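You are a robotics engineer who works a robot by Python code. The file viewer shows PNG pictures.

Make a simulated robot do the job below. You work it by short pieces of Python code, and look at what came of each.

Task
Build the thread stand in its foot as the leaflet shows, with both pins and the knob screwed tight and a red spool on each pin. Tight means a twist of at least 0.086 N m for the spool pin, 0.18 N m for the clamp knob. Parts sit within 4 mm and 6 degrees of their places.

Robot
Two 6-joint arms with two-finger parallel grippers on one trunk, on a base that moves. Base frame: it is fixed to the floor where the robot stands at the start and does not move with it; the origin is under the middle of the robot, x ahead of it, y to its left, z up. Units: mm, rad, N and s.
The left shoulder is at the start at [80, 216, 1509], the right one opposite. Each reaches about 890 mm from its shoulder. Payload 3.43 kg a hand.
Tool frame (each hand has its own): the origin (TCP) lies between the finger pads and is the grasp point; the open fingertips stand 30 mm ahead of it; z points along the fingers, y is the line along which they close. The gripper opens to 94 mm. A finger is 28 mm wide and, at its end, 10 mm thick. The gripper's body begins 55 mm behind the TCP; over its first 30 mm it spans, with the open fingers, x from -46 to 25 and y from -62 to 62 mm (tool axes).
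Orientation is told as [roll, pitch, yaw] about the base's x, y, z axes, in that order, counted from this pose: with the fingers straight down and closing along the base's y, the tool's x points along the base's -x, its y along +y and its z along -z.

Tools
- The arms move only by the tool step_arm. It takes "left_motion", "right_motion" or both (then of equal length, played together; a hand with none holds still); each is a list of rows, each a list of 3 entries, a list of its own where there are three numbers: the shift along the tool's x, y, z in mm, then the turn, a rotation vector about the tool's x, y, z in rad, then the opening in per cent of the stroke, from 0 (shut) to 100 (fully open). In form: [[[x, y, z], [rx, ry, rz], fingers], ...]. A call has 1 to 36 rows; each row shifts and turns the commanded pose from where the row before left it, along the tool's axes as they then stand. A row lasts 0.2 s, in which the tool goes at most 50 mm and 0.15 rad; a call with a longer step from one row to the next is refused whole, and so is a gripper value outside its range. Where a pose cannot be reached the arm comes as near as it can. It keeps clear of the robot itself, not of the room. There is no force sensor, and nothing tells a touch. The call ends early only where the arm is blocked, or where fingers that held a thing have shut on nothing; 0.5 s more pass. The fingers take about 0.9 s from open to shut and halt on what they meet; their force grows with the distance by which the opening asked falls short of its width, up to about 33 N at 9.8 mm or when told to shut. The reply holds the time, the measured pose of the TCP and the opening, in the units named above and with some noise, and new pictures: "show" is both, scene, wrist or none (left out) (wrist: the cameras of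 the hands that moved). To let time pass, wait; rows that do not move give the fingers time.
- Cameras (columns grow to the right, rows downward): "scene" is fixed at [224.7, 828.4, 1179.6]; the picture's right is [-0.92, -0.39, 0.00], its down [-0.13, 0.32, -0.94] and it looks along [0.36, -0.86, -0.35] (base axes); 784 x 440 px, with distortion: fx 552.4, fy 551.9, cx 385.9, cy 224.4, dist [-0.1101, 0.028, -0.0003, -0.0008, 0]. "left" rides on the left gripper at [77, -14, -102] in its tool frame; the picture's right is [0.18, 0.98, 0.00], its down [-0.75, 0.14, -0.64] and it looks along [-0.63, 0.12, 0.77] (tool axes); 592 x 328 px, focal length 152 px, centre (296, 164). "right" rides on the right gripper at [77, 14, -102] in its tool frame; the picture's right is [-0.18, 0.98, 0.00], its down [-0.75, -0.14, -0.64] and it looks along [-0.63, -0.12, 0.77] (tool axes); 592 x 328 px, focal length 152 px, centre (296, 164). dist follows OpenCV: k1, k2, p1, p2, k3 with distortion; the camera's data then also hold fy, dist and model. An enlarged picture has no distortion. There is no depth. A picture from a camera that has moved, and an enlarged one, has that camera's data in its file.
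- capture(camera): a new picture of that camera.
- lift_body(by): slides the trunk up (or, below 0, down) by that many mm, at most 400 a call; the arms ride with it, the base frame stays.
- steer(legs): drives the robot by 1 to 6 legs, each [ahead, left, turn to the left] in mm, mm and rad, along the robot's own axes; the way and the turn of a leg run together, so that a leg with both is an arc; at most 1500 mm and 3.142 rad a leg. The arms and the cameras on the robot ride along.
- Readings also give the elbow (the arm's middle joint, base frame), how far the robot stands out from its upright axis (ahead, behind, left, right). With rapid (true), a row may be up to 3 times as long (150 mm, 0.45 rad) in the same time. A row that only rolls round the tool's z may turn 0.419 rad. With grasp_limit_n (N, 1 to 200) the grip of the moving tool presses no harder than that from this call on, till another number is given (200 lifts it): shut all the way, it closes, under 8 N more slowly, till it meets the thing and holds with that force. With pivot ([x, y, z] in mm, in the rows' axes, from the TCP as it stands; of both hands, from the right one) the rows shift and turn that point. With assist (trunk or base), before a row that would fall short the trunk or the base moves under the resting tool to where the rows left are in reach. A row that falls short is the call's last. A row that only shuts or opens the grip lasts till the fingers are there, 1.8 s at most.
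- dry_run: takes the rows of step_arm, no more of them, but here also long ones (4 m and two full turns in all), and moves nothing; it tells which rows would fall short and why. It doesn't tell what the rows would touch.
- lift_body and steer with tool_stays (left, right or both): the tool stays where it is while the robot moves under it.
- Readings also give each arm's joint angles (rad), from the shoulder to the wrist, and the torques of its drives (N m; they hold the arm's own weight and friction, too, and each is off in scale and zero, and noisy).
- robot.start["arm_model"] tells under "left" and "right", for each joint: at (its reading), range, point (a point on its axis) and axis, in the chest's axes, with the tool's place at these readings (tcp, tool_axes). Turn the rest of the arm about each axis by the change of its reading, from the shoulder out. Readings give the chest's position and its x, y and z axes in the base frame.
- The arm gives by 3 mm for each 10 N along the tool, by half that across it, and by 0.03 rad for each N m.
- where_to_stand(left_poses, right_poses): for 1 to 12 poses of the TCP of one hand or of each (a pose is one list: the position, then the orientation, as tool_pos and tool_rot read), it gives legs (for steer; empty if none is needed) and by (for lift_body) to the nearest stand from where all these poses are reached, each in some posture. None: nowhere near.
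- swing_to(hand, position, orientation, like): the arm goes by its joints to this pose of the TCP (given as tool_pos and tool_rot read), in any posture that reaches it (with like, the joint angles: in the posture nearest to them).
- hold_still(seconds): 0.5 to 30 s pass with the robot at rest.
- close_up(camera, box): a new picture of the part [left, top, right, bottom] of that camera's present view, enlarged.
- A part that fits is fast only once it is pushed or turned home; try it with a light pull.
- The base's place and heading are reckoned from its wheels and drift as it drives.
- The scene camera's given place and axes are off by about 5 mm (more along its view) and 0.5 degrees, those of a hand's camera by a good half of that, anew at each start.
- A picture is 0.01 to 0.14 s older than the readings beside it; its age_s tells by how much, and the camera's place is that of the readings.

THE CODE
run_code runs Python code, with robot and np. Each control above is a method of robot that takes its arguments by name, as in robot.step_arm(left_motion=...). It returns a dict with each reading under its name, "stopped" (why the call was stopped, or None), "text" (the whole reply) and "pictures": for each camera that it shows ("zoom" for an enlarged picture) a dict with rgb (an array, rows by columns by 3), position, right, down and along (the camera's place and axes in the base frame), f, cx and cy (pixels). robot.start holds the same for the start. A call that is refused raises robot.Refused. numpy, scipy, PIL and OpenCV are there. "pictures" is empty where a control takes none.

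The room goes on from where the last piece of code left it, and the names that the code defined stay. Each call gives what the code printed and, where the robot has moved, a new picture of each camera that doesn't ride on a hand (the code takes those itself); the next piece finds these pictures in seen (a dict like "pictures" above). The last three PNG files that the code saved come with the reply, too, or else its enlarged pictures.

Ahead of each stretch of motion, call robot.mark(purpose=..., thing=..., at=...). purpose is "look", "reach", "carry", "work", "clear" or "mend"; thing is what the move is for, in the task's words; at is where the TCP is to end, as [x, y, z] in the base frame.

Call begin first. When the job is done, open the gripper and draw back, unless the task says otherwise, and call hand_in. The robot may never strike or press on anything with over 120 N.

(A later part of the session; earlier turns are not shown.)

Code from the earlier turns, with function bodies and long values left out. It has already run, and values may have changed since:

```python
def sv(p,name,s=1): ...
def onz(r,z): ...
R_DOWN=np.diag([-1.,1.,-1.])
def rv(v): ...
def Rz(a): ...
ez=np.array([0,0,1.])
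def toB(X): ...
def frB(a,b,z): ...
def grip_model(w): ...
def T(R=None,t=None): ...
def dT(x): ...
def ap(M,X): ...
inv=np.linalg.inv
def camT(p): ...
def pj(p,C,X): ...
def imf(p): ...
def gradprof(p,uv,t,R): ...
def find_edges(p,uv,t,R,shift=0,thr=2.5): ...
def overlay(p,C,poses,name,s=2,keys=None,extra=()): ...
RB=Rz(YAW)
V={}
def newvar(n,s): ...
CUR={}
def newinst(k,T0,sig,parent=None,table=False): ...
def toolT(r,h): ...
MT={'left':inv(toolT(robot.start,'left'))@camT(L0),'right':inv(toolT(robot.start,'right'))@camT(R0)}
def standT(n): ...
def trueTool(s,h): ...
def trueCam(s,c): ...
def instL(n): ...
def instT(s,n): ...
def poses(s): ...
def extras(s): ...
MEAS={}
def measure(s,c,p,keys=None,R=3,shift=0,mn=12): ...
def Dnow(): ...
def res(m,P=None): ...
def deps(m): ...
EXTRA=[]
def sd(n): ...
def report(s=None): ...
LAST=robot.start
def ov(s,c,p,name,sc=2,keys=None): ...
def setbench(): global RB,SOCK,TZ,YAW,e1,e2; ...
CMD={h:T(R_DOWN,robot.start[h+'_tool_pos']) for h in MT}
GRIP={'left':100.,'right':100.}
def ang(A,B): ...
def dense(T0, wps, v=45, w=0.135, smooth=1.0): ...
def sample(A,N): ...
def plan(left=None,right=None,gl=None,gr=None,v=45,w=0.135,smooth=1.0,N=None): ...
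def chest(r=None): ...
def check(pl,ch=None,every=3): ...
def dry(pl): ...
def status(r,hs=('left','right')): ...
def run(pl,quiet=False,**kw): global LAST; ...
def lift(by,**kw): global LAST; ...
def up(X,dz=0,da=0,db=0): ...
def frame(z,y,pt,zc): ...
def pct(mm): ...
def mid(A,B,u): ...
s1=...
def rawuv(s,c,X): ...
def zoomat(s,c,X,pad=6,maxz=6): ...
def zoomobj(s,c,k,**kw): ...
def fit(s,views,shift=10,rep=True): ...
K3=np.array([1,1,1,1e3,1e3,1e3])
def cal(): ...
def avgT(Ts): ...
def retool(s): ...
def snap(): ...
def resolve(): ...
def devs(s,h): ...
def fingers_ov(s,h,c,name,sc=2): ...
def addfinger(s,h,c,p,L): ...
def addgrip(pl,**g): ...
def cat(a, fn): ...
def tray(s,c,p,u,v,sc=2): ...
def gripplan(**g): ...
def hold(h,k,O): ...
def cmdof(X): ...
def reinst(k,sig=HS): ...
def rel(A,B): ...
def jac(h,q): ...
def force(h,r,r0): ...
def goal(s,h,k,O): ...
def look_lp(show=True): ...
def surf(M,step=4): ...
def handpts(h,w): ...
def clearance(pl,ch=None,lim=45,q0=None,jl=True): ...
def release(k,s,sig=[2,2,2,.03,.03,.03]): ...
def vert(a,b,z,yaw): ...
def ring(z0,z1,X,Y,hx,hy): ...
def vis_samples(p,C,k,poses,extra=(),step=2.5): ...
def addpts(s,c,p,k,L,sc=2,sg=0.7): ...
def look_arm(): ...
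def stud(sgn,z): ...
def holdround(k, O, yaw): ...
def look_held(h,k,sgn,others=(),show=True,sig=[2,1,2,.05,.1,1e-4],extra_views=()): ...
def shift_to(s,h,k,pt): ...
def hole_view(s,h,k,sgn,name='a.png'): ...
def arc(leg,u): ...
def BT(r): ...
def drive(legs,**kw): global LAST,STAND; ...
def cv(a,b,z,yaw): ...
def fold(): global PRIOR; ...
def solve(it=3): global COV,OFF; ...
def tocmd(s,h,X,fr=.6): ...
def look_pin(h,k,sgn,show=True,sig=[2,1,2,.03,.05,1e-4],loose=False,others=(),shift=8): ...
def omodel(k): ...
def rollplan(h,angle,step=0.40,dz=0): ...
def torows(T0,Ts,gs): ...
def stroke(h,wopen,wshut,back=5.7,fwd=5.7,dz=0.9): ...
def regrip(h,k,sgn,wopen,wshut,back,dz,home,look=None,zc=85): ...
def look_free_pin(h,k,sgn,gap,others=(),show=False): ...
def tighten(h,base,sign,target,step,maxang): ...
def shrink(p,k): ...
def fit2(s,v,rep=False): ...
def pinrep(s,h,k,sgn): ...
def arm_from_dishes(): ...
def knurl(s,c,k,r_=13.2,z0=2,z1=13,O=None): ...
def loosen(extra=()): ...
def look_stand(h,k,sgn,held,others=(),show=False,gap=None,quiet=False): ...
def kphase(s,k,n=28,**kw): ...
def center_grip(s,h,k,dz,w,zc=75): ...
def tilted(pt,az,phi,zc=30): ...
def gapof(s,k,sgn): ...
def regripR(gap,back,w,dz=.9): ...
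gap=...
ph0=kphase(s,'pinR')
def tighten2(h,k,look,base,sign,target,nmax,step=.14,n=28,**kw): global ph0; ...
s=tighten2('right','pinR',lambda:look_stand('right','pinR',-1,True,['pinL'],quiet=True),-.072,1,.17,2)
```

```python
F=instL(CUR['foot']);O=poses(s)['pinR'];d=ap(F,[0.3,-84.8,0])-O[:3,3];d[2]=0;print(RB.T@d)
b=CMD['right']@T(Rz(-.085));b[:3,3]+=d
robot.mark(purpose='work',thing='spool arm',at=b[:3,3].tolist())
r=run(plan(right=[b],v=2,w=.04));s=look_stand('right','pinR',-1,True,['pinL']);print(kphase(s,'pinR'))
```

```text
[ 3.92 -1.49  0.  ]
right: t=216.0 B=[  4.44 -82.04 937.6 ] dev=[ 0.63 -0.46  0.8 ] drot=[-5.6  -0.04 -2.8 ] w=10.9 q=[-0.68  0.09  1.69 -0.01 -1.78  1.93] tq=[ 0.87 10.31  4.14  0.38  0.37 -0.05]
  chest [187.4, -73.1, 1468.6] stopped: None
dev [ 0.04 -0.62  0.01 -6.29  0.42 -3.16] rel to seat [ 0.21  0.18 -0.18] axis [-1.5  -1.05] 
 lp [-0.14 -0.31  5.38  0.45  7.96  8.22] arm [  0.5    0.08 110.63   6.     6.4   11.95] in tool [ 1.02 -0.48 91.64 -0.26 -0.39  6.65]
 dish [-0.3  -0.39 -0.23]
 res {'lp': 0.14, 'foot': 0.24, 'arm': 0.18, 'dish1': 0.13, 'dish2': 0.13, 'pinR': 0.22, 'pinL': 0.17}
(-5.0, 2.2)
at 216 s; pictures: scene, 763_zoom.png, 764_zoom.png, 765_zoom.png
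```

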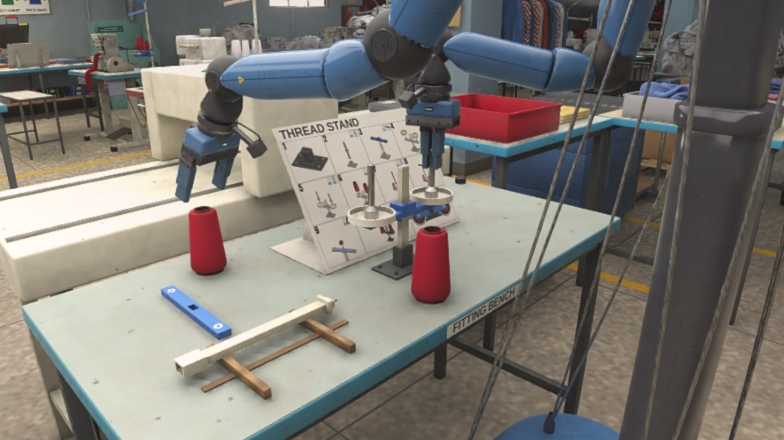

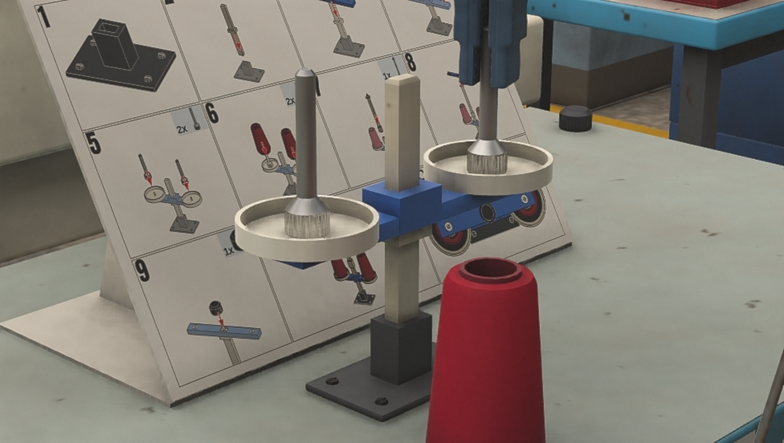

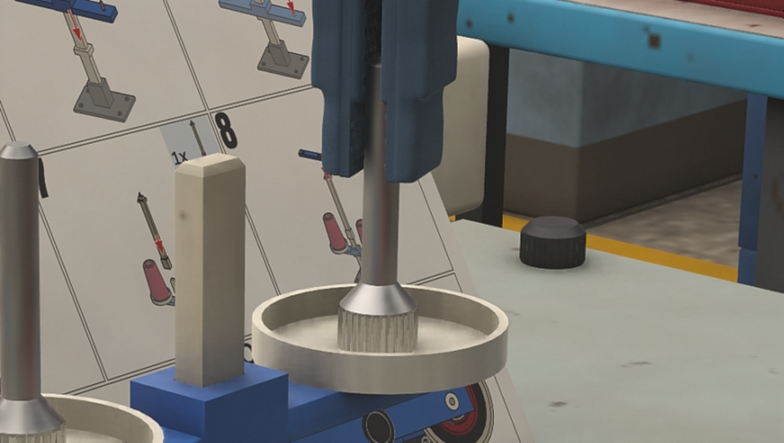

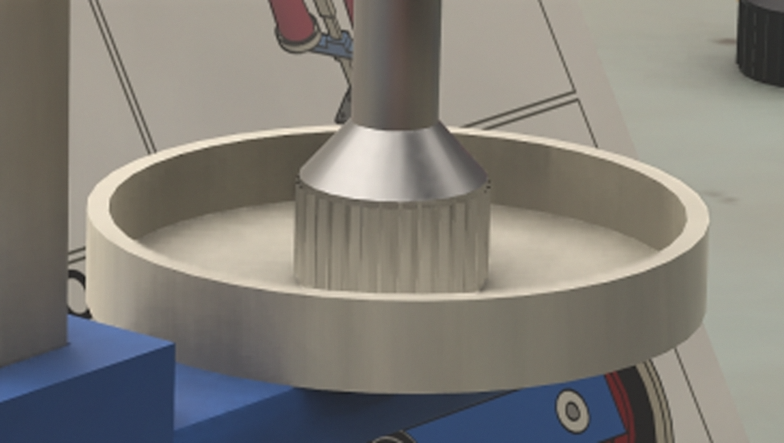

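```python
robot.mark(purpose='clear',thing='second spool pin',at=CMD['right'][:3,3].tolist())
r=run(gripplan(right=pct(80)));s=look_stand('right','pinR',-1,False,['pinL'],gap=-.4)
fit(s,[('left',zoomobj(s,'left','spool2'),['spool2']),('left',zoomobj(s,'left','guide'),['guide'])],6,False);print(devs(s,'left'))
sp1=instL(CUR['spool1'])[:3,3];sp2=instL(CUR['spool2'])[:3,3]
gS1=cmdof(tilted(sp1+85*ez,45,25));gS2=tocmd(s,'left',tilted(sp2+85*ez,15,25))
c=CMD['right'];w=mid(c,gS1,.55);w[:3,3]=frB(-100,-20,975)
pl=plan(right=[(up(c,58),20),w,up(gS1,75)],smooth=1.8);clearance(pl);r=dry(pl)
pl2=cat(pl,lambda:plan(left=[gS2],right=[gS1],v=18));clearance({h:(a[-7:],b[-7:]) for h,(a,b) in pl2.items()},q0={'right':[-1,0,0,1.5,0,-1,0]});r=dry(pl2)
ov(s,'scene',s['v'][2][1],'a.png',1)
```

```text
right: t=217.2 B=[  2.57 -83.3  935.7 ] dev=[-1.24 -1.73 -1.1 ] drot=[-4.6  -2.87 -1.79] w=80.0 q=[-0.68  0.09  1.69 -0.01 -1.78  1.93] tq=[ 0.77  9.35  4.68  0.21 -0.03 -0.15]
  chest [187.3, -73.1, 1468.6] stopped: None
dev [-0.34 -0.88 -0.68 -4.24 -1.93 -1.94] rel to seat [ 0.13  0.13 -0.41] axis [ 0.79 -0.76] 
 lp [-0.26 -0.15  5.39 -0.22  1.19 11.52] arm [ -0.33   0.2  110.68  -0.78  -0.9   13.61] in tool [ 1.48 -1.14 90.59  1.   -1.02  5.6 ]
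 dish [-0.36 -0.37 -0.41]
 res {'lp': 0.14, 'foot': 0.22, 'arm': 0.19, 'dish1': 0.12, 'dish2': 0.13, 'pinR': 0.18, 'pinL': 0.21}
[-0.48 -0.84  0.61 -3.28  2.05  3.84]
right 21 rows ikerr 0.0 qmin [-1.24 -0.08  1.7  -0.22 -1.94  0.49] qmax [-0.67  0.11  1.96 -0.   -1.26  1.92] qend [-1.24 -0.06  1.71 -0.2  -1.26  0.49]
r.fingers-pinR 31@0; r.fingers-lp 36@7; r.fingers-spool1 36@20; l.fingers-spool2 36@0; L.upper-cam 72@8
right hand would fall short: row 12, 13, 14, 15, 16, 17, 18, 19, 20 (row 12: the arm would meet the robot's body; short by 4.0 mm and 0.035 rad; no clear posture reaches the last pose from here; it does with the base -71.0 mm ahead and 71.0 to the left; it does with the tool turned by [0.157, 0.471, 0.157] rad about the base axes; with assist the robot looks for a place from which the rows are in reach)
left 7 rows ikerr 0.0 qmin [ 0.3   0.41  0.64  0.02 -1.07 -0.07] qmax [ 0.3   0.53  1.09  0.03 -0.73 -0.05] qend [ 0.3   0.53  0.64  0.03 -0.73 -0.07]
right 7 rows ikerr 0.0 qmin [-1.24 -0.06  1.43 -0.22 -1.26  0.49] qmax [-1.24 -0.03  1.71 -0.2  -1.02  0.54] qend [-1.24 -0.03  1.43 -0.22 -1.02  0.54]
l.fingers-spool2 10@6; r.fingers-spool1 11@6; l.body-spool2 38@6; r.body-spool1 39@6
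right hand would fall short: row 12, 13, 14, 15, 16, 17, 18, 19, 20, 22, 23, 24, 25, 26, 27 (row 12: the arm would meet the robot's body; short by 4.0 mm and 0.035 rad; no clear posture reaches the last pose from here; it does with the base -71.0 mm ahead and 71.0 to the left; it does with the tool turned by [0.157, 0.471, 0.157] rad about the base axes; with assist the robot looks for a place from which the rows are in reach)
at 217 s; pictures: scene, a.png
```

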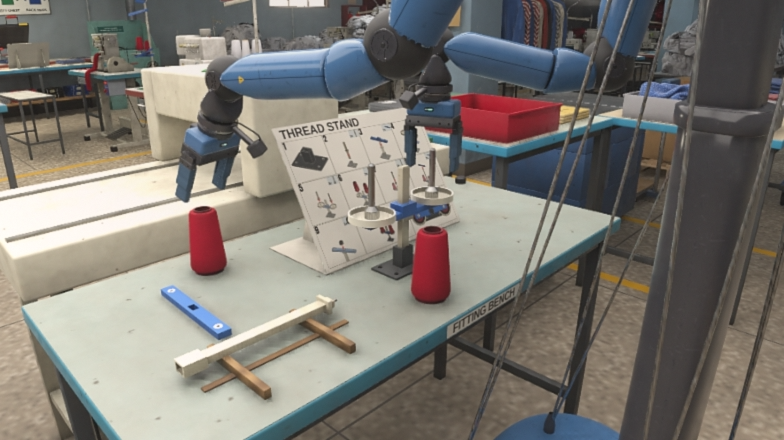

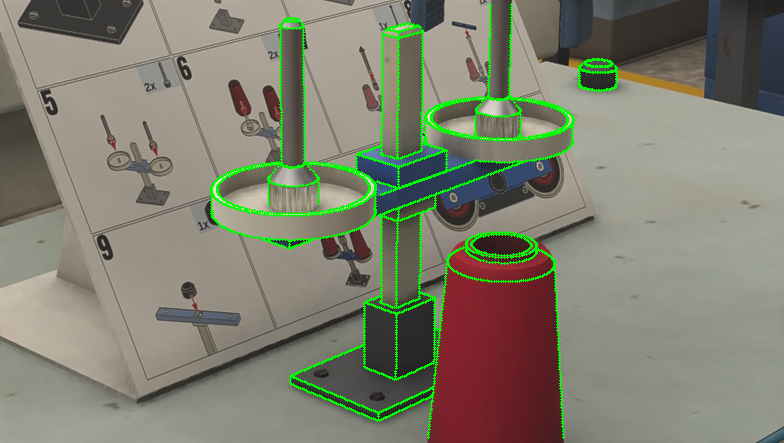

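```python
for az in(85,95,105):
    gS1=cmdof(tilted(sp1+85*ez,az,25))
    w=mid(c,gS1,.6);w[:3,3]=frB(-85,-15,975)
    pl=plan(right=[(up(c,58),20),w,up(gS1,75)],smooth=1.8);print(az);clearance(pl)
    pl2=cat(pl,lambda:plan(left=[gS2],right=[gS1],v=18));clearance({h:(a[-7:],b[-7:]) for h,(a,b) in pl2.items()},q0={'right':[-1,0,0,1.5,0,-1,0]},jl=False);r=dry(pl2)
```

```text
85
right 26 rows ikerr 0.0 qmin [-1.03 -0.11  1.7  -0.06 -1.94 -0.46] qmax [-0.67  0.11  1.99  0.19 -1.26  1.92] qend [-1.03 -0.06  1.71  0.19 -1.26 -0.46]
r.fingers-pinR 31@0; r.fingers-spool1 36@25; l.fingers-spool2 36@0; r.fingers-lp 37@8; r.fingers-dish1 41@25
l.fingers-spool2 10@6; r.fingers-spool1 11@6; r.fingers-dish1 25@4; l.body-spool2 38@6; r.body-spool1 39@6
every row is in reach
95
right 28 rows ikerr 0.0 qmin [-0.99 -0.11  1.68 -0.04 -1.94 -0.68] qmax [-0.67  0.11  2.    0.27 -1.3   1.92] qend [-0.99 -0.04  1.68  0.27 -1.3  -0.68]
r.fingers-pinR 31@0; r.fingers-spool1 36@27; l.fingers-spool2 36@0; r.fingers-lp 38@8; r.fingers-dish1 38@27
l.fingers-spool2 10@6; r.fingers-spool1 11@6; r.fingers-dish1 21@4; l.body-spool2 38@6; r.body-spool1 39@6; r.fingers-arm 43@6
every row is in reach
105
right 29 rows ikerr 0.0 qmin [-0.95 -0.11  1.65 -0.03 -1.93 -0.89] qmax [-0.67  0.11  2.    0.34 -1.36  1.92] qend [-0.95 -0.    1.65  0.34 -1.36 -0.89]
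r.fingers-pinR 31@0; r.fingers-dish1 35@28; r.fingers-spool1 36@28; l.fingers-spool2 36@0; r.fingers-lp 38@20
l.fingers-spool2 10@6; r.fingers-spool1 11@6; r.fingers-dish1 21@6; l.body-spool2 38@6; r.fingers-arm 39@6; r.body-spool1 39@6; r.body-arm 40@6; r.cam-dish2 41@6; r.body-dish1 41@6; r.body-lp 43@6
every row is in reach
at 217 s; pictures: scene
```

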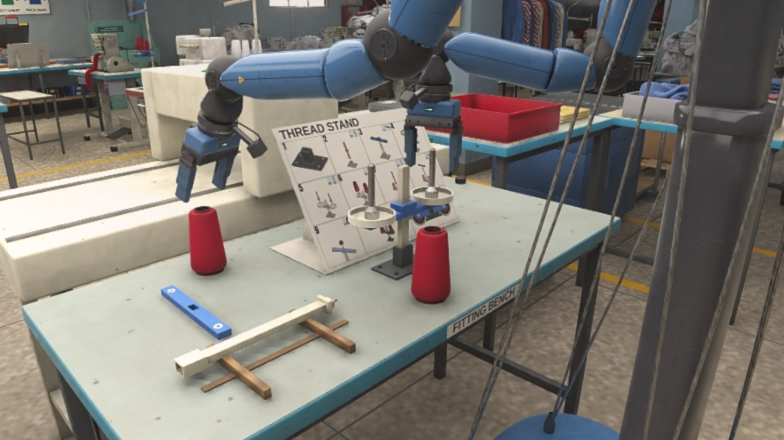

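```python
gS1=cmdof(tilted(sp1+85*ez,88,25));w=mid(c,gS1,.6);w[:3,3]=frB(-85,-15,975)
pl=plan(right=[(up(c,58),20),w,up(gS1,75)],smooth=1.8,w=.145)
robot.mark(purpose='reach',thing='red spools',at=gS1[:3,3].tolist())
r=run(pl);s=snap();MEAS.clear()
fit(s,[('right',zoomobj(s,'right','spool1'),['spool1']),('right',zoomobj(s,'right','foot'),['foot']),('left',zoomobj(s,'left','spool2'),['spool2']),('left',zoomobj(s,'left','guide'),['guide'])],6);print(devs(s,'right'),devs(s,'left'))
gS1=tocmd(s,'right',tilted(sp1+85*ez,88,25));gS2=tocmd(s,'left',tilted(sp2+85*ez,15,25))
r=run(plan(left=[gS2],right=[gS1],v=17));s=snap()
v=[('right',zoomobj(s,'right','spool1',pad=15),['spool1']),('right',zoomobj(s,'right','foot'),['foot']),('left',zoomobj(s,'left','spool2',pad=15),['spool2']),('left',zoomobj(s,'left','guide'),['guide'])]
fit(s,v,6)
for h,k in(('right','spool1'),('left','spool2')):print(h,ap(inv(trueTool(s,h))@poses(s)[k],[0,0,85]))
ov(s,'right',v[0][1],'a.png',1);ov(s,'left',v[2][1],'b.png',1)
```

```text
right: t=222.6 B=[-121.1    47.17  906.6 ] dev=[ 0.06 -0.76 -0.63] drot=[ 2.33 -4.88  1.49] w=80.0 q=[-1.02 -0.06  1.7   0.21 -1.26 -0.53] tq=[ 0.13  6.68  5.13  0.45  0.46 -0.06]
  chest [187.4, -73.0, 1468.6] stopped: None
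  s81 right spool1 n=221/254 med=0.34 in=0.92
  s81 right foot n=190/190 med=0.28 in=1.00
  s81 left spool2 n=222/254 med=0.29 in=0.86
  s81 left guide n=108/108 med=0.11 in=1.00
[-0.8  -1.6  -0.49  0.61 -4.57  0.47] [-0.36 -0.76  0.58 -3.19  1.94  3.72]
left: t=224.3 B=[251.6  277.99 833.5 ] dev=[ 0.87 -1.73  1.82] drot=[-5.16  1.54  4.78] w=80.1 q=[ 0.3   0.53  0.64  0.03 -0.74 -0.06] tq=[ 2.24 17.21  8.31 -0.05  0.59 -0.16]
right: t=224.3 B=[-120.38   48.64  831.7 ] dev=[-0.09 -0.98 -1.02] drot=[ 2.67 -7.49 -0.12] w=80.0 q=[-1.02 -0.02  1.42  0.24 -1.03 -0.59] tq=[0.61 8.   4.79 0.36 0.31 0.01]
  chest [187.2, -73.0, 1468.6] stopped: None
  s82 right spool1 n=215/260 med=0.18 in=0.89
  s82 right foot n=199/200 med=0.18 in=0.99
  s82 left spool2 n=216/259 med=0.22 in=0.89
  s82 left guide n=133/133 med=0.12 in=1.00
right [-0.22  1.06 30.17]
left [-0.03  0.89 30.7 ]
at 224 s; pictures: scene, a.png, b.png
```

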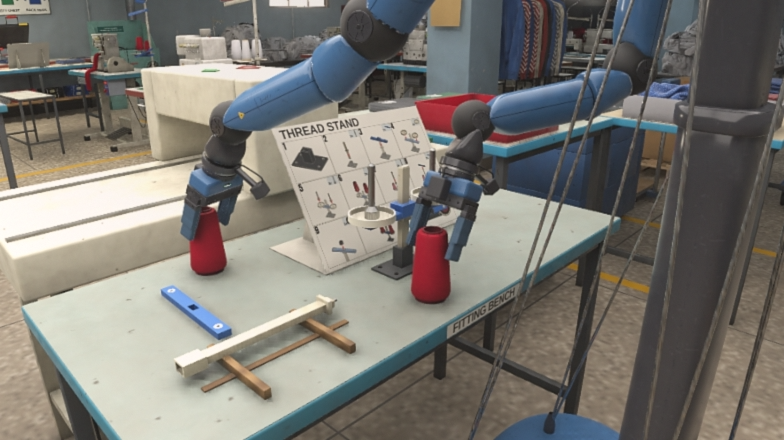

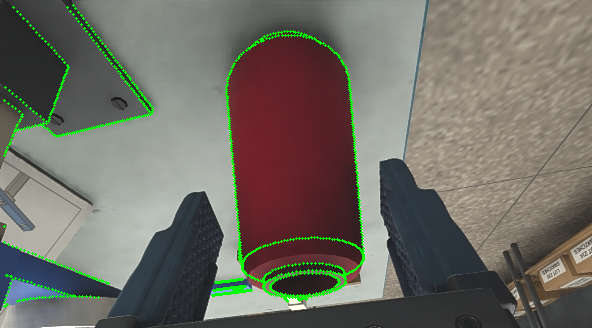

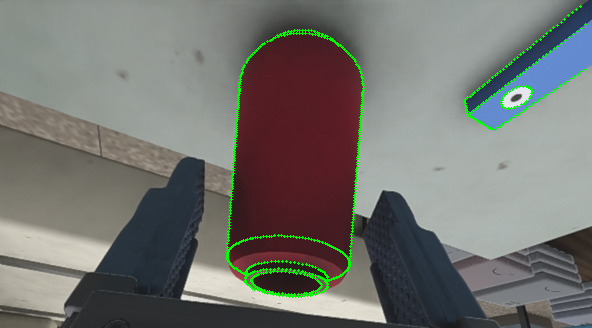

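```python
Ls={h:inv(trueTool(s,h))@poses(s)[k] for h,k in(('right','spool1'),('left','spool2'))}
r=run({h:([CMD[h]@T(t=[0,.7,0])]*2,[GRIP[h],pct(52)]) for h in MT})
SS=[2,2,2,.03,.03,.03]
newinst('spool1',T(t=[0,-1,0])@Ls['right'],SS,'right');newinst('spool2',T(t=[0,-.9,0])@Ls['left'],SS,'left');s=snap();MEAS.clear()
v=[('right',zoomobj(s,'right','spool1',pad=15),['spool1']),('right',zoomobj(s,'right','foot'),['foot']),('left',zoomobj(s,'left','spool2',pad=15),['spool2']),('left',zoomobj(s,'left','guide'),['guide']),('scene',zoomobj(s,'scene','spool1'),['spool1']),('scene',zoomobj(s,'scene','spool2'),['spool2'])]
fit(s,v,6);print(V[CUR['spool1']]*K3,V[CUR['spool2']]*K3)
def holdtilt(k,O,az):
    L=instL(CUR[k]);R0_=tilted([0,0,0],az,25)[:3,:3];a=R0_@L[:3,2];R=rv(np.cross(a,O[:3,2]))@R0_
    return T(R,O[:3,3]-R@L[:3,3])
preR=cmdof(holdtilt('spool1',stud(-1,15+110),70));c=CMD['right'];w=mid(c,preR,.5);w[:3,3]=frB(-105,-25,1000);w2=mid(c,preR,.85);w2[:3,3]=frB(-60,-75,preR[2,3]+8)
pl=plan(right=[(up(c,40),20),w,w2,(up(preR,4),25),(preR,10)],smooth=1.8);clearance(pl);r=dry(pl)
ov(s,'scene',v[4][1],'a.png',1);ov(s,'scene',v[5][1],'b.png',1)
```

```text
left: t=225.2 B=[251.68 278.35 833.2 ] dev=[ 1.14 -2.06  1.52] drot=[-5.17  1.54  6.78] w=53.8 q=[ 0.3   0.54  0.64  0.03 -0.74 -0.06] tq=[ 1.82 17.82  7.93 -0.02  0.47 -0.16]
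right: t=225.2 B=[-120.64   49.29  831.  ] dev=[ 0.35 -0.35 -1.73] drot=[-6.18 -1.81 -1.57] w=53.7 q=[-1.02 -0.01  1.42  0.24 -1.04 -0.59] tq=[ 0.3   7.66  4.86  0.35  0.52 -0.07]
  chest [187.2, -72.9, 1468.6] stopped: None
  s83 right spool1 n=182/225 med=0.28 in=0.87
  s83 right foot n=202/203 med=0.26 in=0.99
  s83 left spool2 n=181/222 med=0.26 in=0.88
  s83 left guide n=133/133 med=0.12 in=1.00
  s83 scene spool1 n=275/375 med=0.30 in=0.93
  s83 scene spool2 n=189/259 med=0.29 in=0.85
[-0.26 -0.97 -0.12  5.43 -5.35 -2.51] [ 0.17  0.34 -0.46 -1.87 -0.01  0.87]
right 14 rows ikerr 0.0 qmin [-1.02 -0.17  1.44  0.2  -1.83 -0.59] qmax [-0.51 -0.02  2.29  0.28 -1.05 -0.47] qend [-0.51 -0.04  2.21  0.28 -1.82 -0.58]
l.spool2-table -1@0; r.spool1-table 4@0; r.spool1-pinR 11@13; r.fingers-dish1 37@1
every row is in reach
at 225 s; pictures: scene, a.png, b.png
```

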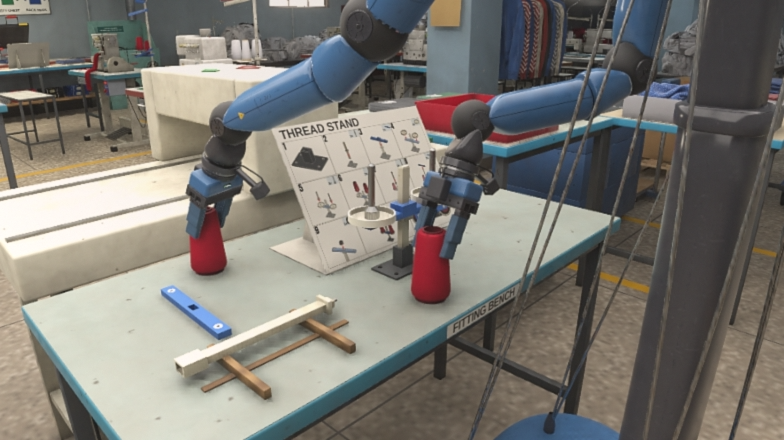

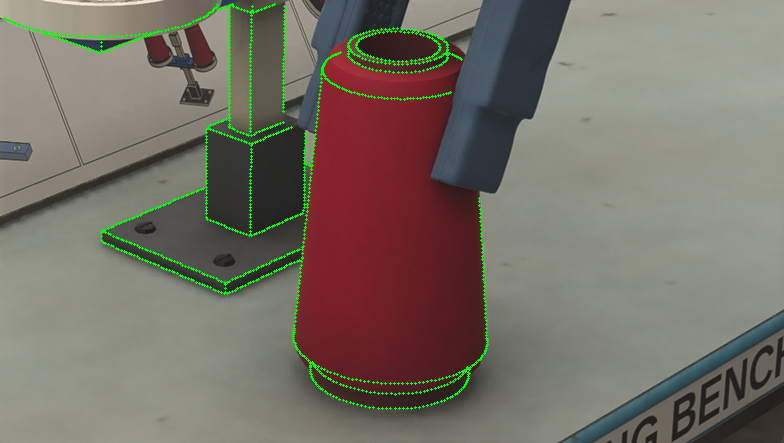

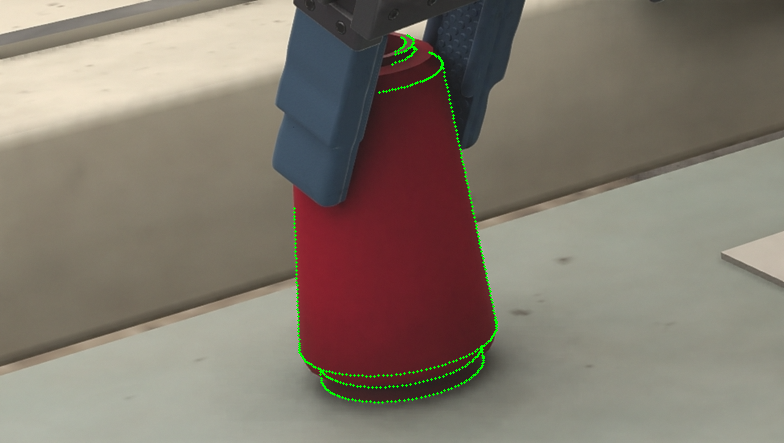

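```python
r=run(gripplan(left=pct(48),right=pct(48)))
s=snap();sv(zoomobj(s,'left','spool2',pad=15),'a.png',1.5)
```

```text
left: t=226.0 B=[251.73 278.47 833.2 ] dev=[ 1.19 -1.93  1.52] drot=[-7.45  2.98  5.94] w=53.4 q=[ 0.3   0.54  0.64  0.03 -0.74 -0.06] tq=[ 1.61 17.98  7.56 -0.05  0.66 -0.15]
right: t=226.0 B=[-120.6    49.19  831.  ] dev=[ 0.39 -0.44 -1.73] drot=[-3.24 -3.71 -2.41] w=53.3 q=[-1.02 -0.02  1.42  0.24 -1.03 -0.59] tq=[ 0.47  7.02  3.99  0.28  0.54 -0.08]
  chest [187.2, -72.9, 1468.6] stopped: None
at 226 s; pictures: scene, a.png
```

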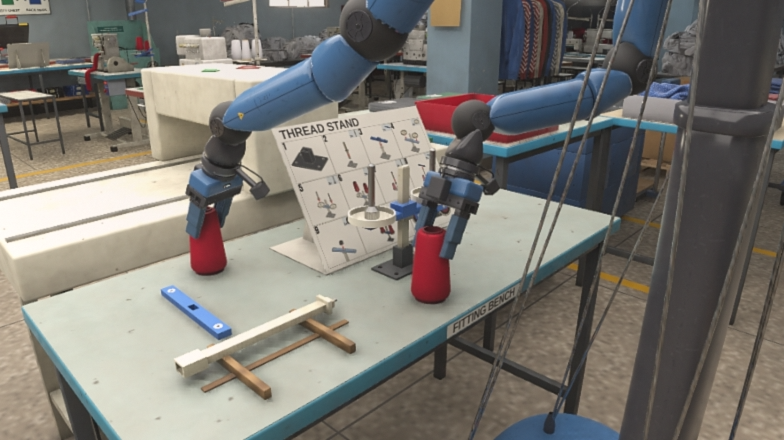

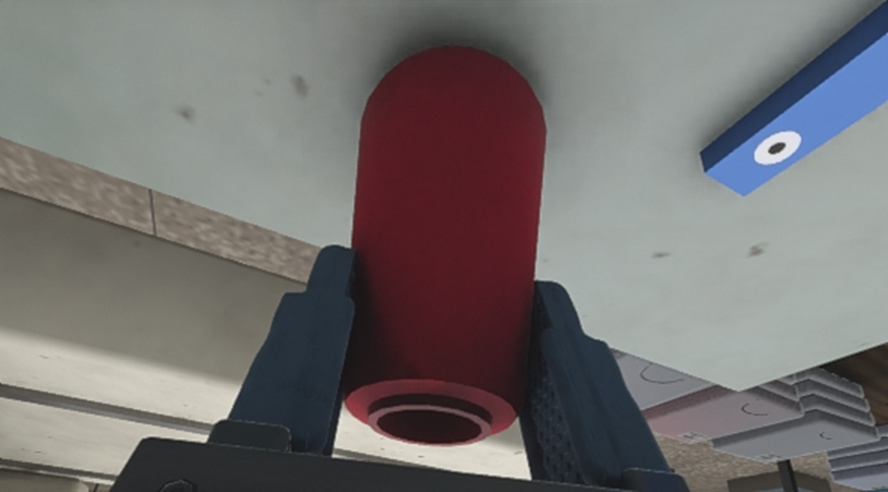

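```python
preR=cmdof(holdtilt('spool1',stud(-1,15+112),75));preL=cmdof(holdtilt('spool2',stud(1,15+112),-25))
c=CMD['right'];w=mid(c,preR,.5);w[:3,3]=frB(-105,-25,1000);w2=mid(c,preR,.85);w2[:3,3]=frB(-60,-75,preR[2,3]+8)
cl=CMD['left'];wl=mid(cl,preL,.45);wl[:3,3]=frB(165,255,1010);wl2=mid(cl,preL,.85);wl2[:3,3]=frB(40,140,preL[2,3]+8)
pl=plan(right=[(up(c,40),20),w,w2,(up(preR,4),25),(preR,10)],left=[(up(cl,40),20),wl,wl2,(up(preL,4),25),(preL,10)],smooth=1.8,v=40);clearance(pl);r=dry(pl)
pl2=cat(pl,lambda:plan(left=[up(preL,-112)],right=[up(preR,-112)],v=20));r=dry(pl2);clearance({h:(a[-7:],b[-7:]) for h,(a,b) in pl2.items()})
```

```text
left 17 rows ikerr 0.0 qmin [ 0.11 -0.3   0.67  0.03 -1.82 -0.47] qmax [ 0.36  0.52  2.46  0.24 -0.75 -0.07] qend [ 0.11 -0.3   2.46  0.23 -1.78 -0.46]
right 17 rows ikerr 0.0 qmin [-1.02 -0.17  1.44  0.22 -1.86 -0.67] qmax [-0.49 -0.02  2.28  0.32 -1.04 -0.51] qend [-0.49 -0.02  2.2   0.32 -1.85 -0.67]
l.spool2-table 3@0; r.spool1-table 3@0; r.spool1-pinR 13@16; l.spool2-pinL 13@16; r.fingers-dish1 39@1
every row is in reach
every row is in reach
left 7 rows ikerr 0.0 qmin [ 0.11 -0.4   2.16  0.23 -1.7  -0.55] qmax [ 0.11 -0.33  2.41  0.23 -1.39 -0.48] qend [ 0.11 -0.4   2.16  0.23 -1.39 -0.55]
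right 7 rows ikerr 0.0 qmin [-0.49 -0.12  1.93  0.31 -1.79 -0.78] qmax [-0.49 -0.05  2.16  0.32 -1.5  -0.69] qend [-0.49 -0.12  1.93  0.31 -1.5  -0.78]
l.spool2-arm 0@5; r.spool1-arm 0@5; r.spool1-pinR 0@6; l.spool2-pinL 1@5; l.spool2-dish1 1@5; r.spool1-dish2 2@5; r.fingers-pinR 18@5; l.fingers-pinL 18@6; r.spool1-lp 39@2; l.spool2-lp 40@6; l.fingers-lp 42@6
at 226 s; pictures: scene
```

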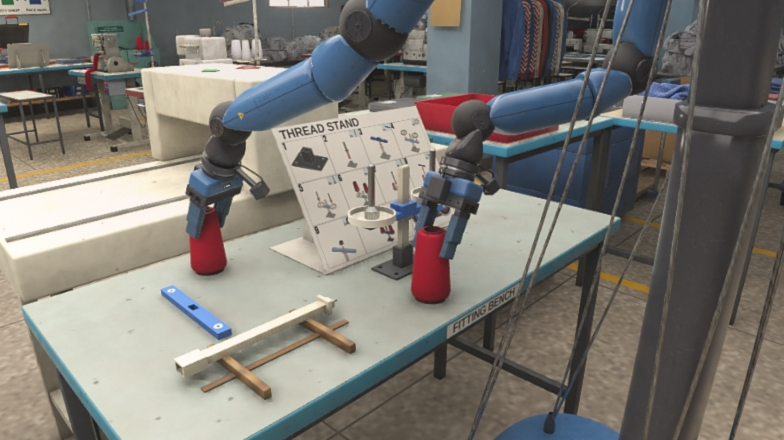

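```python
robot.mark(purpose='carry',thing='red spools',at=preR[:3,3].tolist())
r=run(pl)
def look_spools(show=True,loose=False):
    reinst('spool1',[3,2,3,.03,.08,.03]);reinst('spool2',[3,2,3,.03,.08,.03]);loosen(['pinL','pinR']);MEAS.clear();s=snap()
    kk=['foot','lp','arm','dish1','dish2','pinL','pinR','spool1','spool2']
    v=[('right',zoomobj(s,'right',['spool1','dish2']),kk[:-1]),('left',zoomobj(s,'left',['spool2','dish1']),kk[:-2]+kk[-1:]),('scene',zoomobj(s,'scene',kk),kk),('scene',zoomobj(s,'scene',kk[-2:]),kk),('right',zoomobj(s,'right',['foot','lp']),kk[:-2]),('left',zoomobj(s,'left',['foot','lp']),kk[:-2])]
    fit2(s,v);s['v']=v
    for h,k,sg in(('right','spool1',-1),('left','spool2',1)):
        O=poses(s)[k];A=stud(sg,14.6);print(k,'rel',ap(inv(A),O[:3,3]),'axis',(1e3*A[:3,:3].T@O[:3,2])[:2],'slip',V[CUR[k]]*K3,'dev',devs(s,h))
    print('arm',rel(instL(CUR['foot']),instL(CUR['arm'])))
    if show:ov(s,'scene',v[2][1],'a.png',1.5);ov(s,'right',v[0][1],'b.png',1);ov(s,'left',v[1][1],'c.png',1)
    return s
s=look_spools();rfree=LAST
```

```text
left: t=229.9 B=[ -13.09   93.6  1071.8 ] dev=[0.29 0.27 1.78] drot=[-2.46 -0.19 -1.02] w=53.4 q=[ 0.12 -0.3   2.46  0.24 -1.78 -0.47] tq=[ 1.15  4.48  8.67  0.08  0.61 -0.05]
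right: t=229.9 B=[  -1.2   -94.01 1066.6 ] dev=[ 0.43 -0.   -2.97] drot=[-0.76 -0.11  4.02] w=53.3 q=[-0.49 -0.02  2.2   0.32 -1.85 -0.67] tq=[ 0.6   6.97  4.73  0.46  0.48 -0.06]
  chest [187.5, -73.1, 1468.6] stopped: None
spool1 rel [ -1.22  -0.84 110.78] axis [-0.58  3.09] slip [-0.07  0.   -0.4  -1.13 -1.37  0.52] dev [-1.06 -0.82 -2.   -2.2  -3.31  2.33]
spool2 rel [  0.59  -0.14 113.  ] axis [0.92 4.57] slip [ 0.04 -0.03 -0.17 -0.44 -1.35  0.2 ] dev [ 0.86 -0.24  0.88 -1.93  0.44 -0.4 ]
arm [ -0.2    0.24 110.52   2.49  -1.86  16.78]
at 230 s; pictures: scene, a.png, b.png, c.png
```

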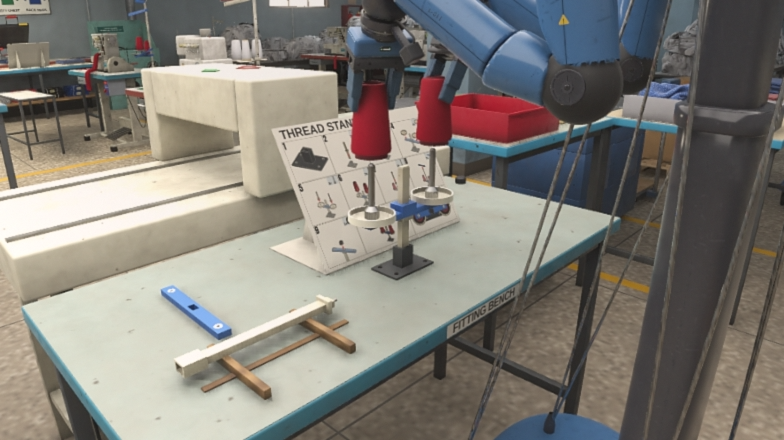

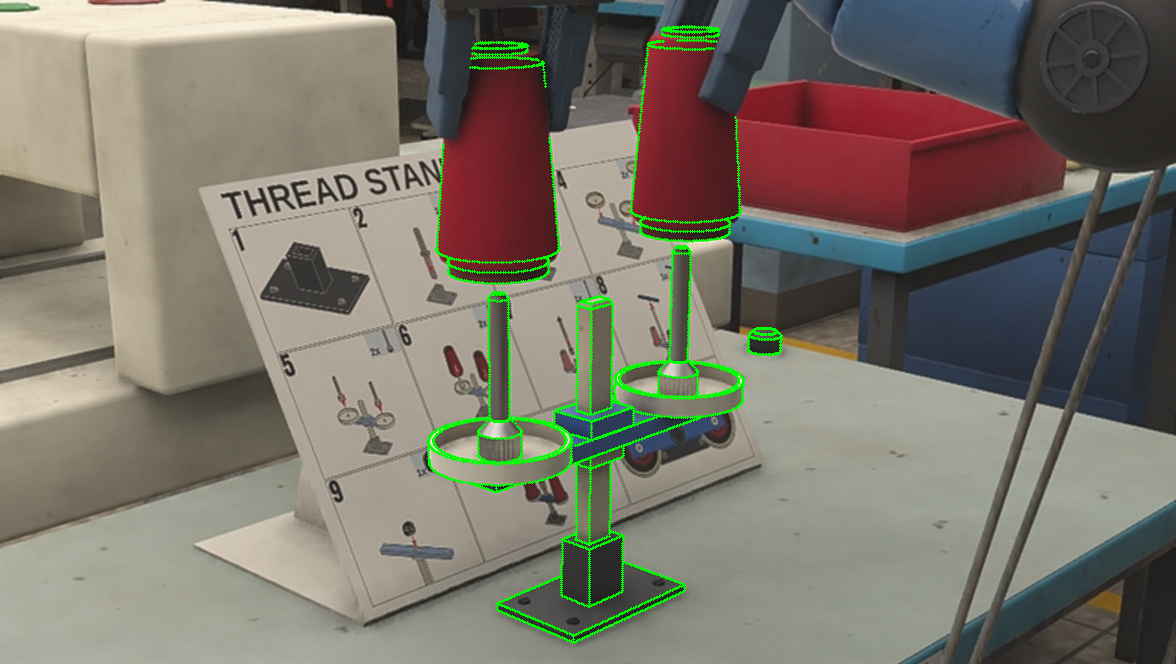

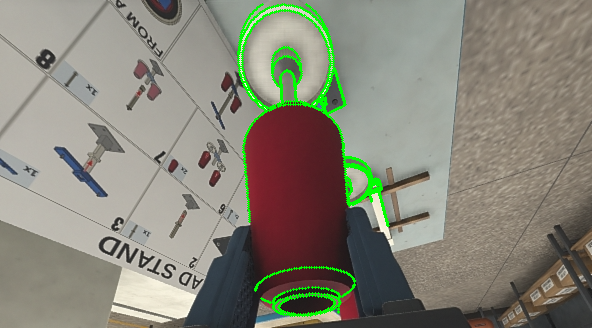

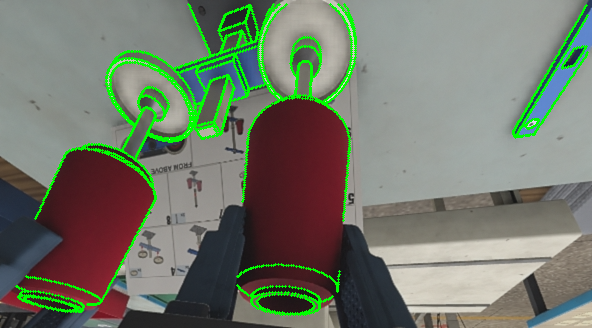

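```python
def both(z): return dict(right=shift_to(s,'right','spool1',stud(-1,14.6+z)[:3,3]),left=shift_to(s,'left','spool2',stud(1,14.6+z)[:3,3]))
robot.mark(purpose='carry',thing='red spools',at=both(0)['right'][:3,3].tolist())
a=both(100);b=both(26)
r=run(plan(right=[(a['right'],8),(b['right'],16)],left=[(a['left'],8),(b['left'],16)]));s=look_spools(False)
hh=[ap(inv(stud(sg,14.6)),poses(s)[k][:3,3]) for k,sg in(('spool1',-1),('spool2',1))]
if all(abs(x[2]-26)<2.5 and np.hypot(*x[:2])<3 for x in hh):
    a=both(21);b=both(-.3)
    r=run(plan(right=[a['right'],b['right']],left=[a['left'],b['left']],v=5));s=look_spools()
    print(force('right',r,rfree),force('left',r,rfree))
```

```text
left: t=232.0 B=[-12.69  92.04 985.8 ] dev=[ 1.16 -1.65  2.77] drot=[-2.46 -0.19 -1.02] w=53.4 q=[ 0.11 -0.39  2.24  0.23 -1.48 -0.53] tq=[ 2.02  3.89  9.2   0.25  0.78 -0.08]
right: t=232.0 B=[ -0.11 -91.86 982.1 ] dev=[ 0.2   1.04 -2.69] drot=[-2.7   0.39  4.02] w=53.3 q=[-0.5  -0.1   1.99  0.3  -1.58 -0.75] tq=[ 0.5   7.38  5.17  0.54  0.58 -0.11]
  chest [187.5, -73.0, 1468.6] stopped: None
spool1 rel [ 0.78  0.38 25.5 ] axis [4.66 1.26] slip [ 0.07  0.05  0.04 -0.14  0.57  0.07] dev [-0.36 -0.29 -2.1  -2.52 -1.57  2.24]
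spool2 rel [ 0.27 -1.06 27.04] axis [5.83 1.6 ] slip [ 0.03  0.07  0.2  -0.03  1.35  0.01] dev [ 1.07 -1.25  2.   -2.2   0.95  1.17]
arm [ -0.22   0.23 110.63  -0.09  -5.02  15.28]
left: t=233.7 B=[-13.19  92.49 959.5 ] dev=[ 0.82 -2.26  3.82] drot=[-2.46 -0.19 -1.02] w=53.4 q=[ 0.12 -0.4   2.16  0.24 -1.39 -0.56] tq=[ 1.93  2.56  8.99  0.27  0.4  -0.08]
right: t=233.7 B=[ -0.8 -93.1 958.8] dev=[ 0.15  0.2  -0.19] drot=[-2.7   0.39  4.02] w=53.3 q=[-0.49 -0.11  1.93  0.31 -1.51 -0.78] tq=[ 0.84  6.74  4.47  0.58  0.52 -0.14]
  chest [187.4, -73.0, 1468.6] stopped: None
spool1 rel [ 0.67 -0.81  0.81] axis [1.49 0.27] slip [ 0.08 -0.04  0.28  1.16  1.53 -0.54] dev [-0.03 -0.78 -0.26 -4.   -2.19  2.65]
spool2 rel [-0.49 -0.58  0.37] axis [ 4.34 -3.48] slip [ 0.23  0.06  0.05 -0.9   1.88  0.42] dev [ 0.49 -1.68  2.48 -3.13 -0.06  1.29]
arm [ -0.43   0.38 110.61  -4.55  -3.33  14.79]
[ 0.59 -0.91 -1.01  0.37  0.08  0.17] [-6.6   3.52  1.14 -0.8  -0.97 -0.18]
at 234 s; pictures: scene, a.png, b.png, c.png
```

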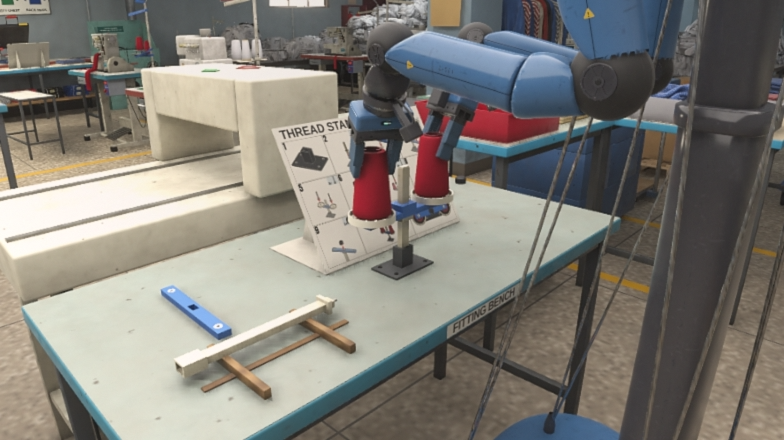

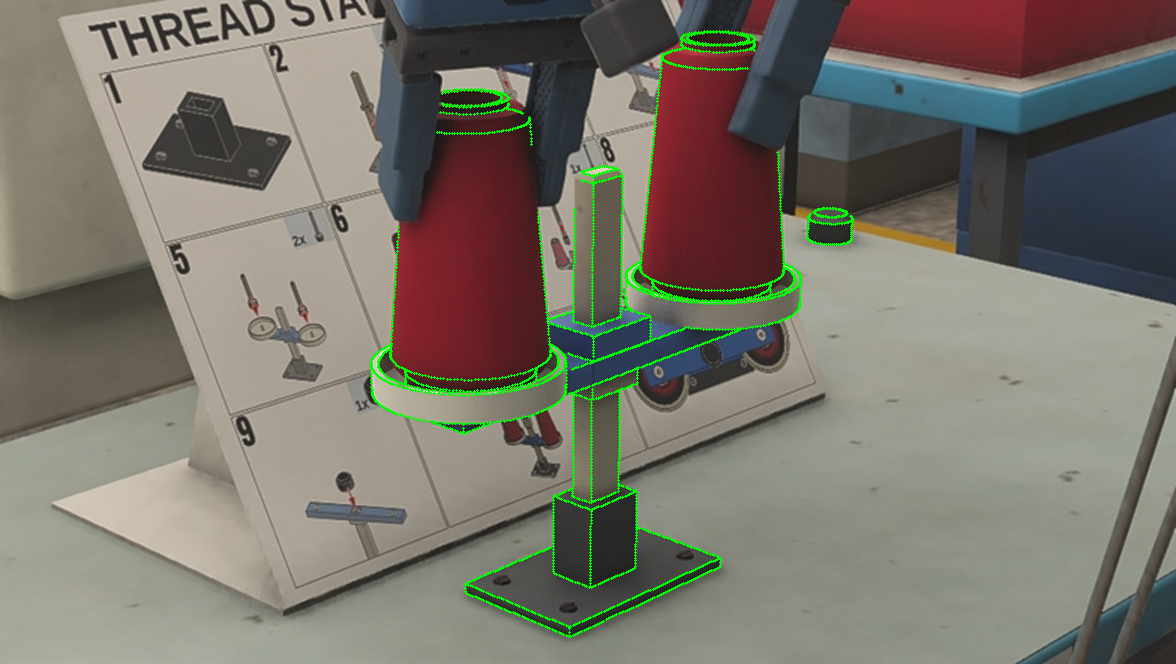

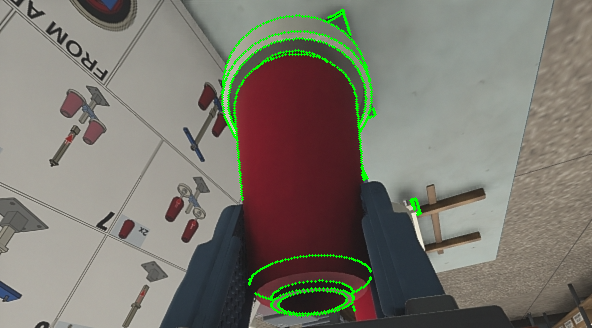

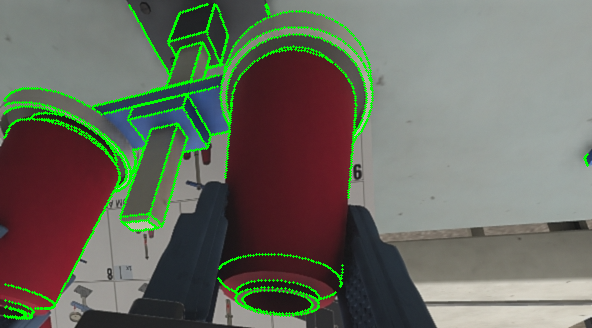

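```python
robot.mark(purpose='clear',thing='red spools',at=CMD['right'][:3,3].tolist())
P=poses(s);r=run(gripplan(left=pct(78),right=pct(78)))
for k in('spool1','spool2'):newinst(k,P[k],[2,2,2,.02,.02,1e-4])
for nm,(ss,h,uv) in {'pallet1':(s1,'right',(195,160)),'pallet2':(s1,'right',(140,5)),'pallet3':(s1,'right',(228,320)),'leg1':(s1,'left',(102,473)),'leg2':(s1,'left',(213,68)),'crate':(s1,'right',(312,424))}.items():
    print(nm,toB(onz(tray(ss,h,ss['pic'][h],*uv),0)))
th=np.radians(45);G_up=T(t=[-5.5,0,0])@frame([np.sin(th),0,-np.cos(th)],[0,1,0],[0,0,129],20)
gU=cmdof(instL(CUR['up'])@G_up);kb=toB(instL(CUR['knob'])[:3,3])
cl=CMD['left'];c=CMD['right'];l1=cl@T(t=[0,0,-75]);l1=up(cl,65,-15,10);r1=up(c,65,-5,-18)
wl=mid(l1,gU,.6);wl[:3,3]=frB(-30,290,960)
eR=cmdof(tilted(frB(20,-250,1010),80,25))
pl=plan(left=[(l1,25),wl,(up(gU,45),35)],right=[(r1,25),(eR,20)],smooth=1.8)
Ts,gs=pl['left'];pl['left']=(Ts,gs[:6]+[pct(40)]*(len(gs)-6));clearance(pl);r=dry(cat(pl,lambda:plan(left=[gU],v=15)))
s=snap();sv(zoomobj(s,'scene',['spool1','spool2','foot']),'a.png',1)
```

```text
left: t=234.4 B=[-13.21  92.8  956.  ] dev=[ 0.8  -1.94  0.32] drot=[-2.46 -0.19 -1.02] w=78.2 q=[ 0.12 -0.4   2.15  0.24 -1.39 -0.56] tq=[ 1.76  2.25  9.07  0.08  0.61 -0.14]
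right: t=234.4 B=[ -0.49 -93.08 958.4 ] dev=[ 0.46  0.22 -0.59] drot=[-2.7   0.39  4.02] w=78.4 q=[-0.49 -0.11  1.92  0.31 -1.51 -0.78] tq=[ 0.62  6.42  4.82  0.51  0.25 -0.13]
  chest [187.5, -73.2, 1468.5] stopped: None
pallet1 [-1654.94   493.4      0.  ]
pallet2 [-1699.39  1089.31     0.  ]
pallet3 [-1715.51  -136.33     0.  ]
leg1 [-1337.59  -207.7      0.  ]
leg2 [-1335.96  1057.3      0.  ]
crate [-1466.19  -622.07     0.  ]
left 18 rows ikerr 0.0 qmin [ 0.12 -0.41  1.29 -0.87 -1.78 -1.63] qmax [ 0.38 -0.1   2.33  0.24 -1.05 -0.56] qend [ 0.36 -0.1   1.29 -0.87 -1.05 -1.53]
right 18 rows ikerr 0.0 qmin [-0.49 -0.13  1.94  0.31 -1.97 -1.25] qmax [ 0.07 -0.09  2.17  0.47 -1.52 -0.76] qend [ 0.07 -0.09  2.16  0.47 -1.97 -1.25]
l.fingers-spool2 9@0; r.fingers-spool1 9@0; l.fingers-pinL 33@0; r.fingers-pinR 33@0; l.fingers-lp 33@0; l.fingers-up 40@17; r.body-spool1 41@0; l.body-spool2 42@0
every row is in reach
at 234 s; pictures: scene, a.png
```

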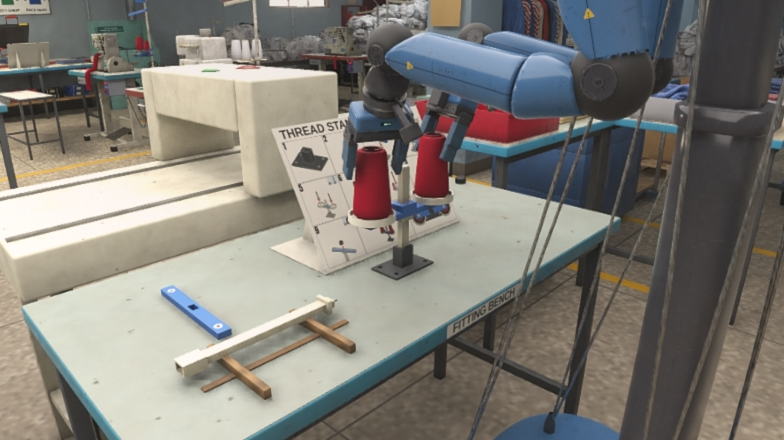

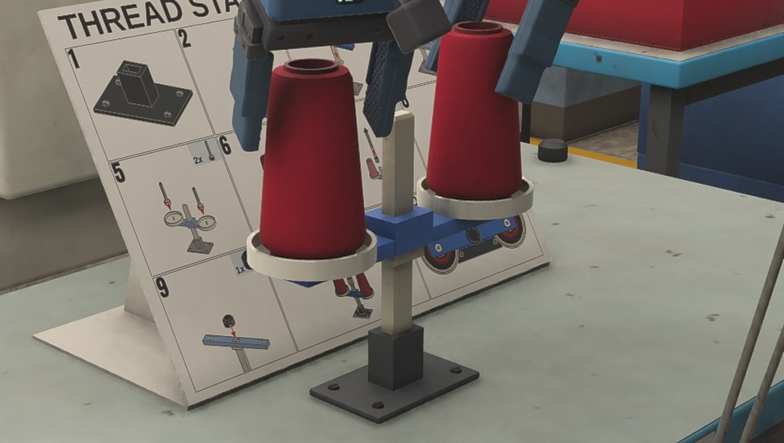

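```python
print(toB(gU[:3,3]), toB(pl['left'][0][-1][:3,3]), toB(pl['right'][0][-1][:3,3]), len(pl['left'][0]))
clearance(pl)
robot.mark(purpose='reach',thing='upper post',at=[float(x) for x in gU[:3,3]])
r=run(pl)
MEAS.clear();EXTRA.clear()
reinst('up',[3,3,1,.02,.02,.02])
s=snap()
v=[('left',zoomobj(s,'left','up'),['up']),('scene',zoomobj(s,'scene','up'),['up'])]
sv(s['pic']['left'],'a.png',2)
```

```text
[-42.16 349.95 761.38] [-42.16 349.95 806.38] [  20.42 -259.59 1037.29] 18
left 18 rows ikerr 0.0 qmin [ 0.12 -0.41  1.29 -0.87 -1.78 -1.63] qmax [ 0.38 -0.1   2.33  0.24 -1.05 -0.56] qend [ 0.36 -0.1   1.29 -0.87 -1.05 -1.53]
right 18 rows ikerr 0.0 qmin [-0.49 -0.13  1.94  0.31 -1.97 -1.25] qmax [ 0.07 -0.09  2.17  0.47 -1.52 -0.76] qend [ 0.07 -0.09  2.16  0.47 -1.97 -1.25]
l.fingers-spool2 9@0; r.fingers-spool1 9@0; l.fingers-pinL 33@0; r.fingers-pinR 33@0; l.fingers-lp 33@0; l.fingers-up 40@17; r.body-spool1 41@0; l.body-spool2 42@0
left: t=238.4 B=[-43.71 346.03 806.1 ] dev=[-1.55 -3.92 -0.28] drot=[-0.5  -0.78  3.14] w=40.1 q=[ 0.35 -0.1   1.29 -0.87 -1.05 -1.52] tq=[ 1.59  7.61  7.75 -0.94  0.13 -0.14]
right: t=238.4 B=[  20.27 -259.95 1035.8 ] dev=[-0.15 -0.36 -1.49] drot=[ 0.21 -1.29  1.79] w=78.4 q=[ 0.07 -0.09  2.15  0.47 -1.97 -1.25] tq=[ 0.43  6.68  4.03  0.49  0.22 -0.02]
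  chest [187.1, -73.0, 1468.6] stopped: None
at 238 s; pictures: scene, a.png
```

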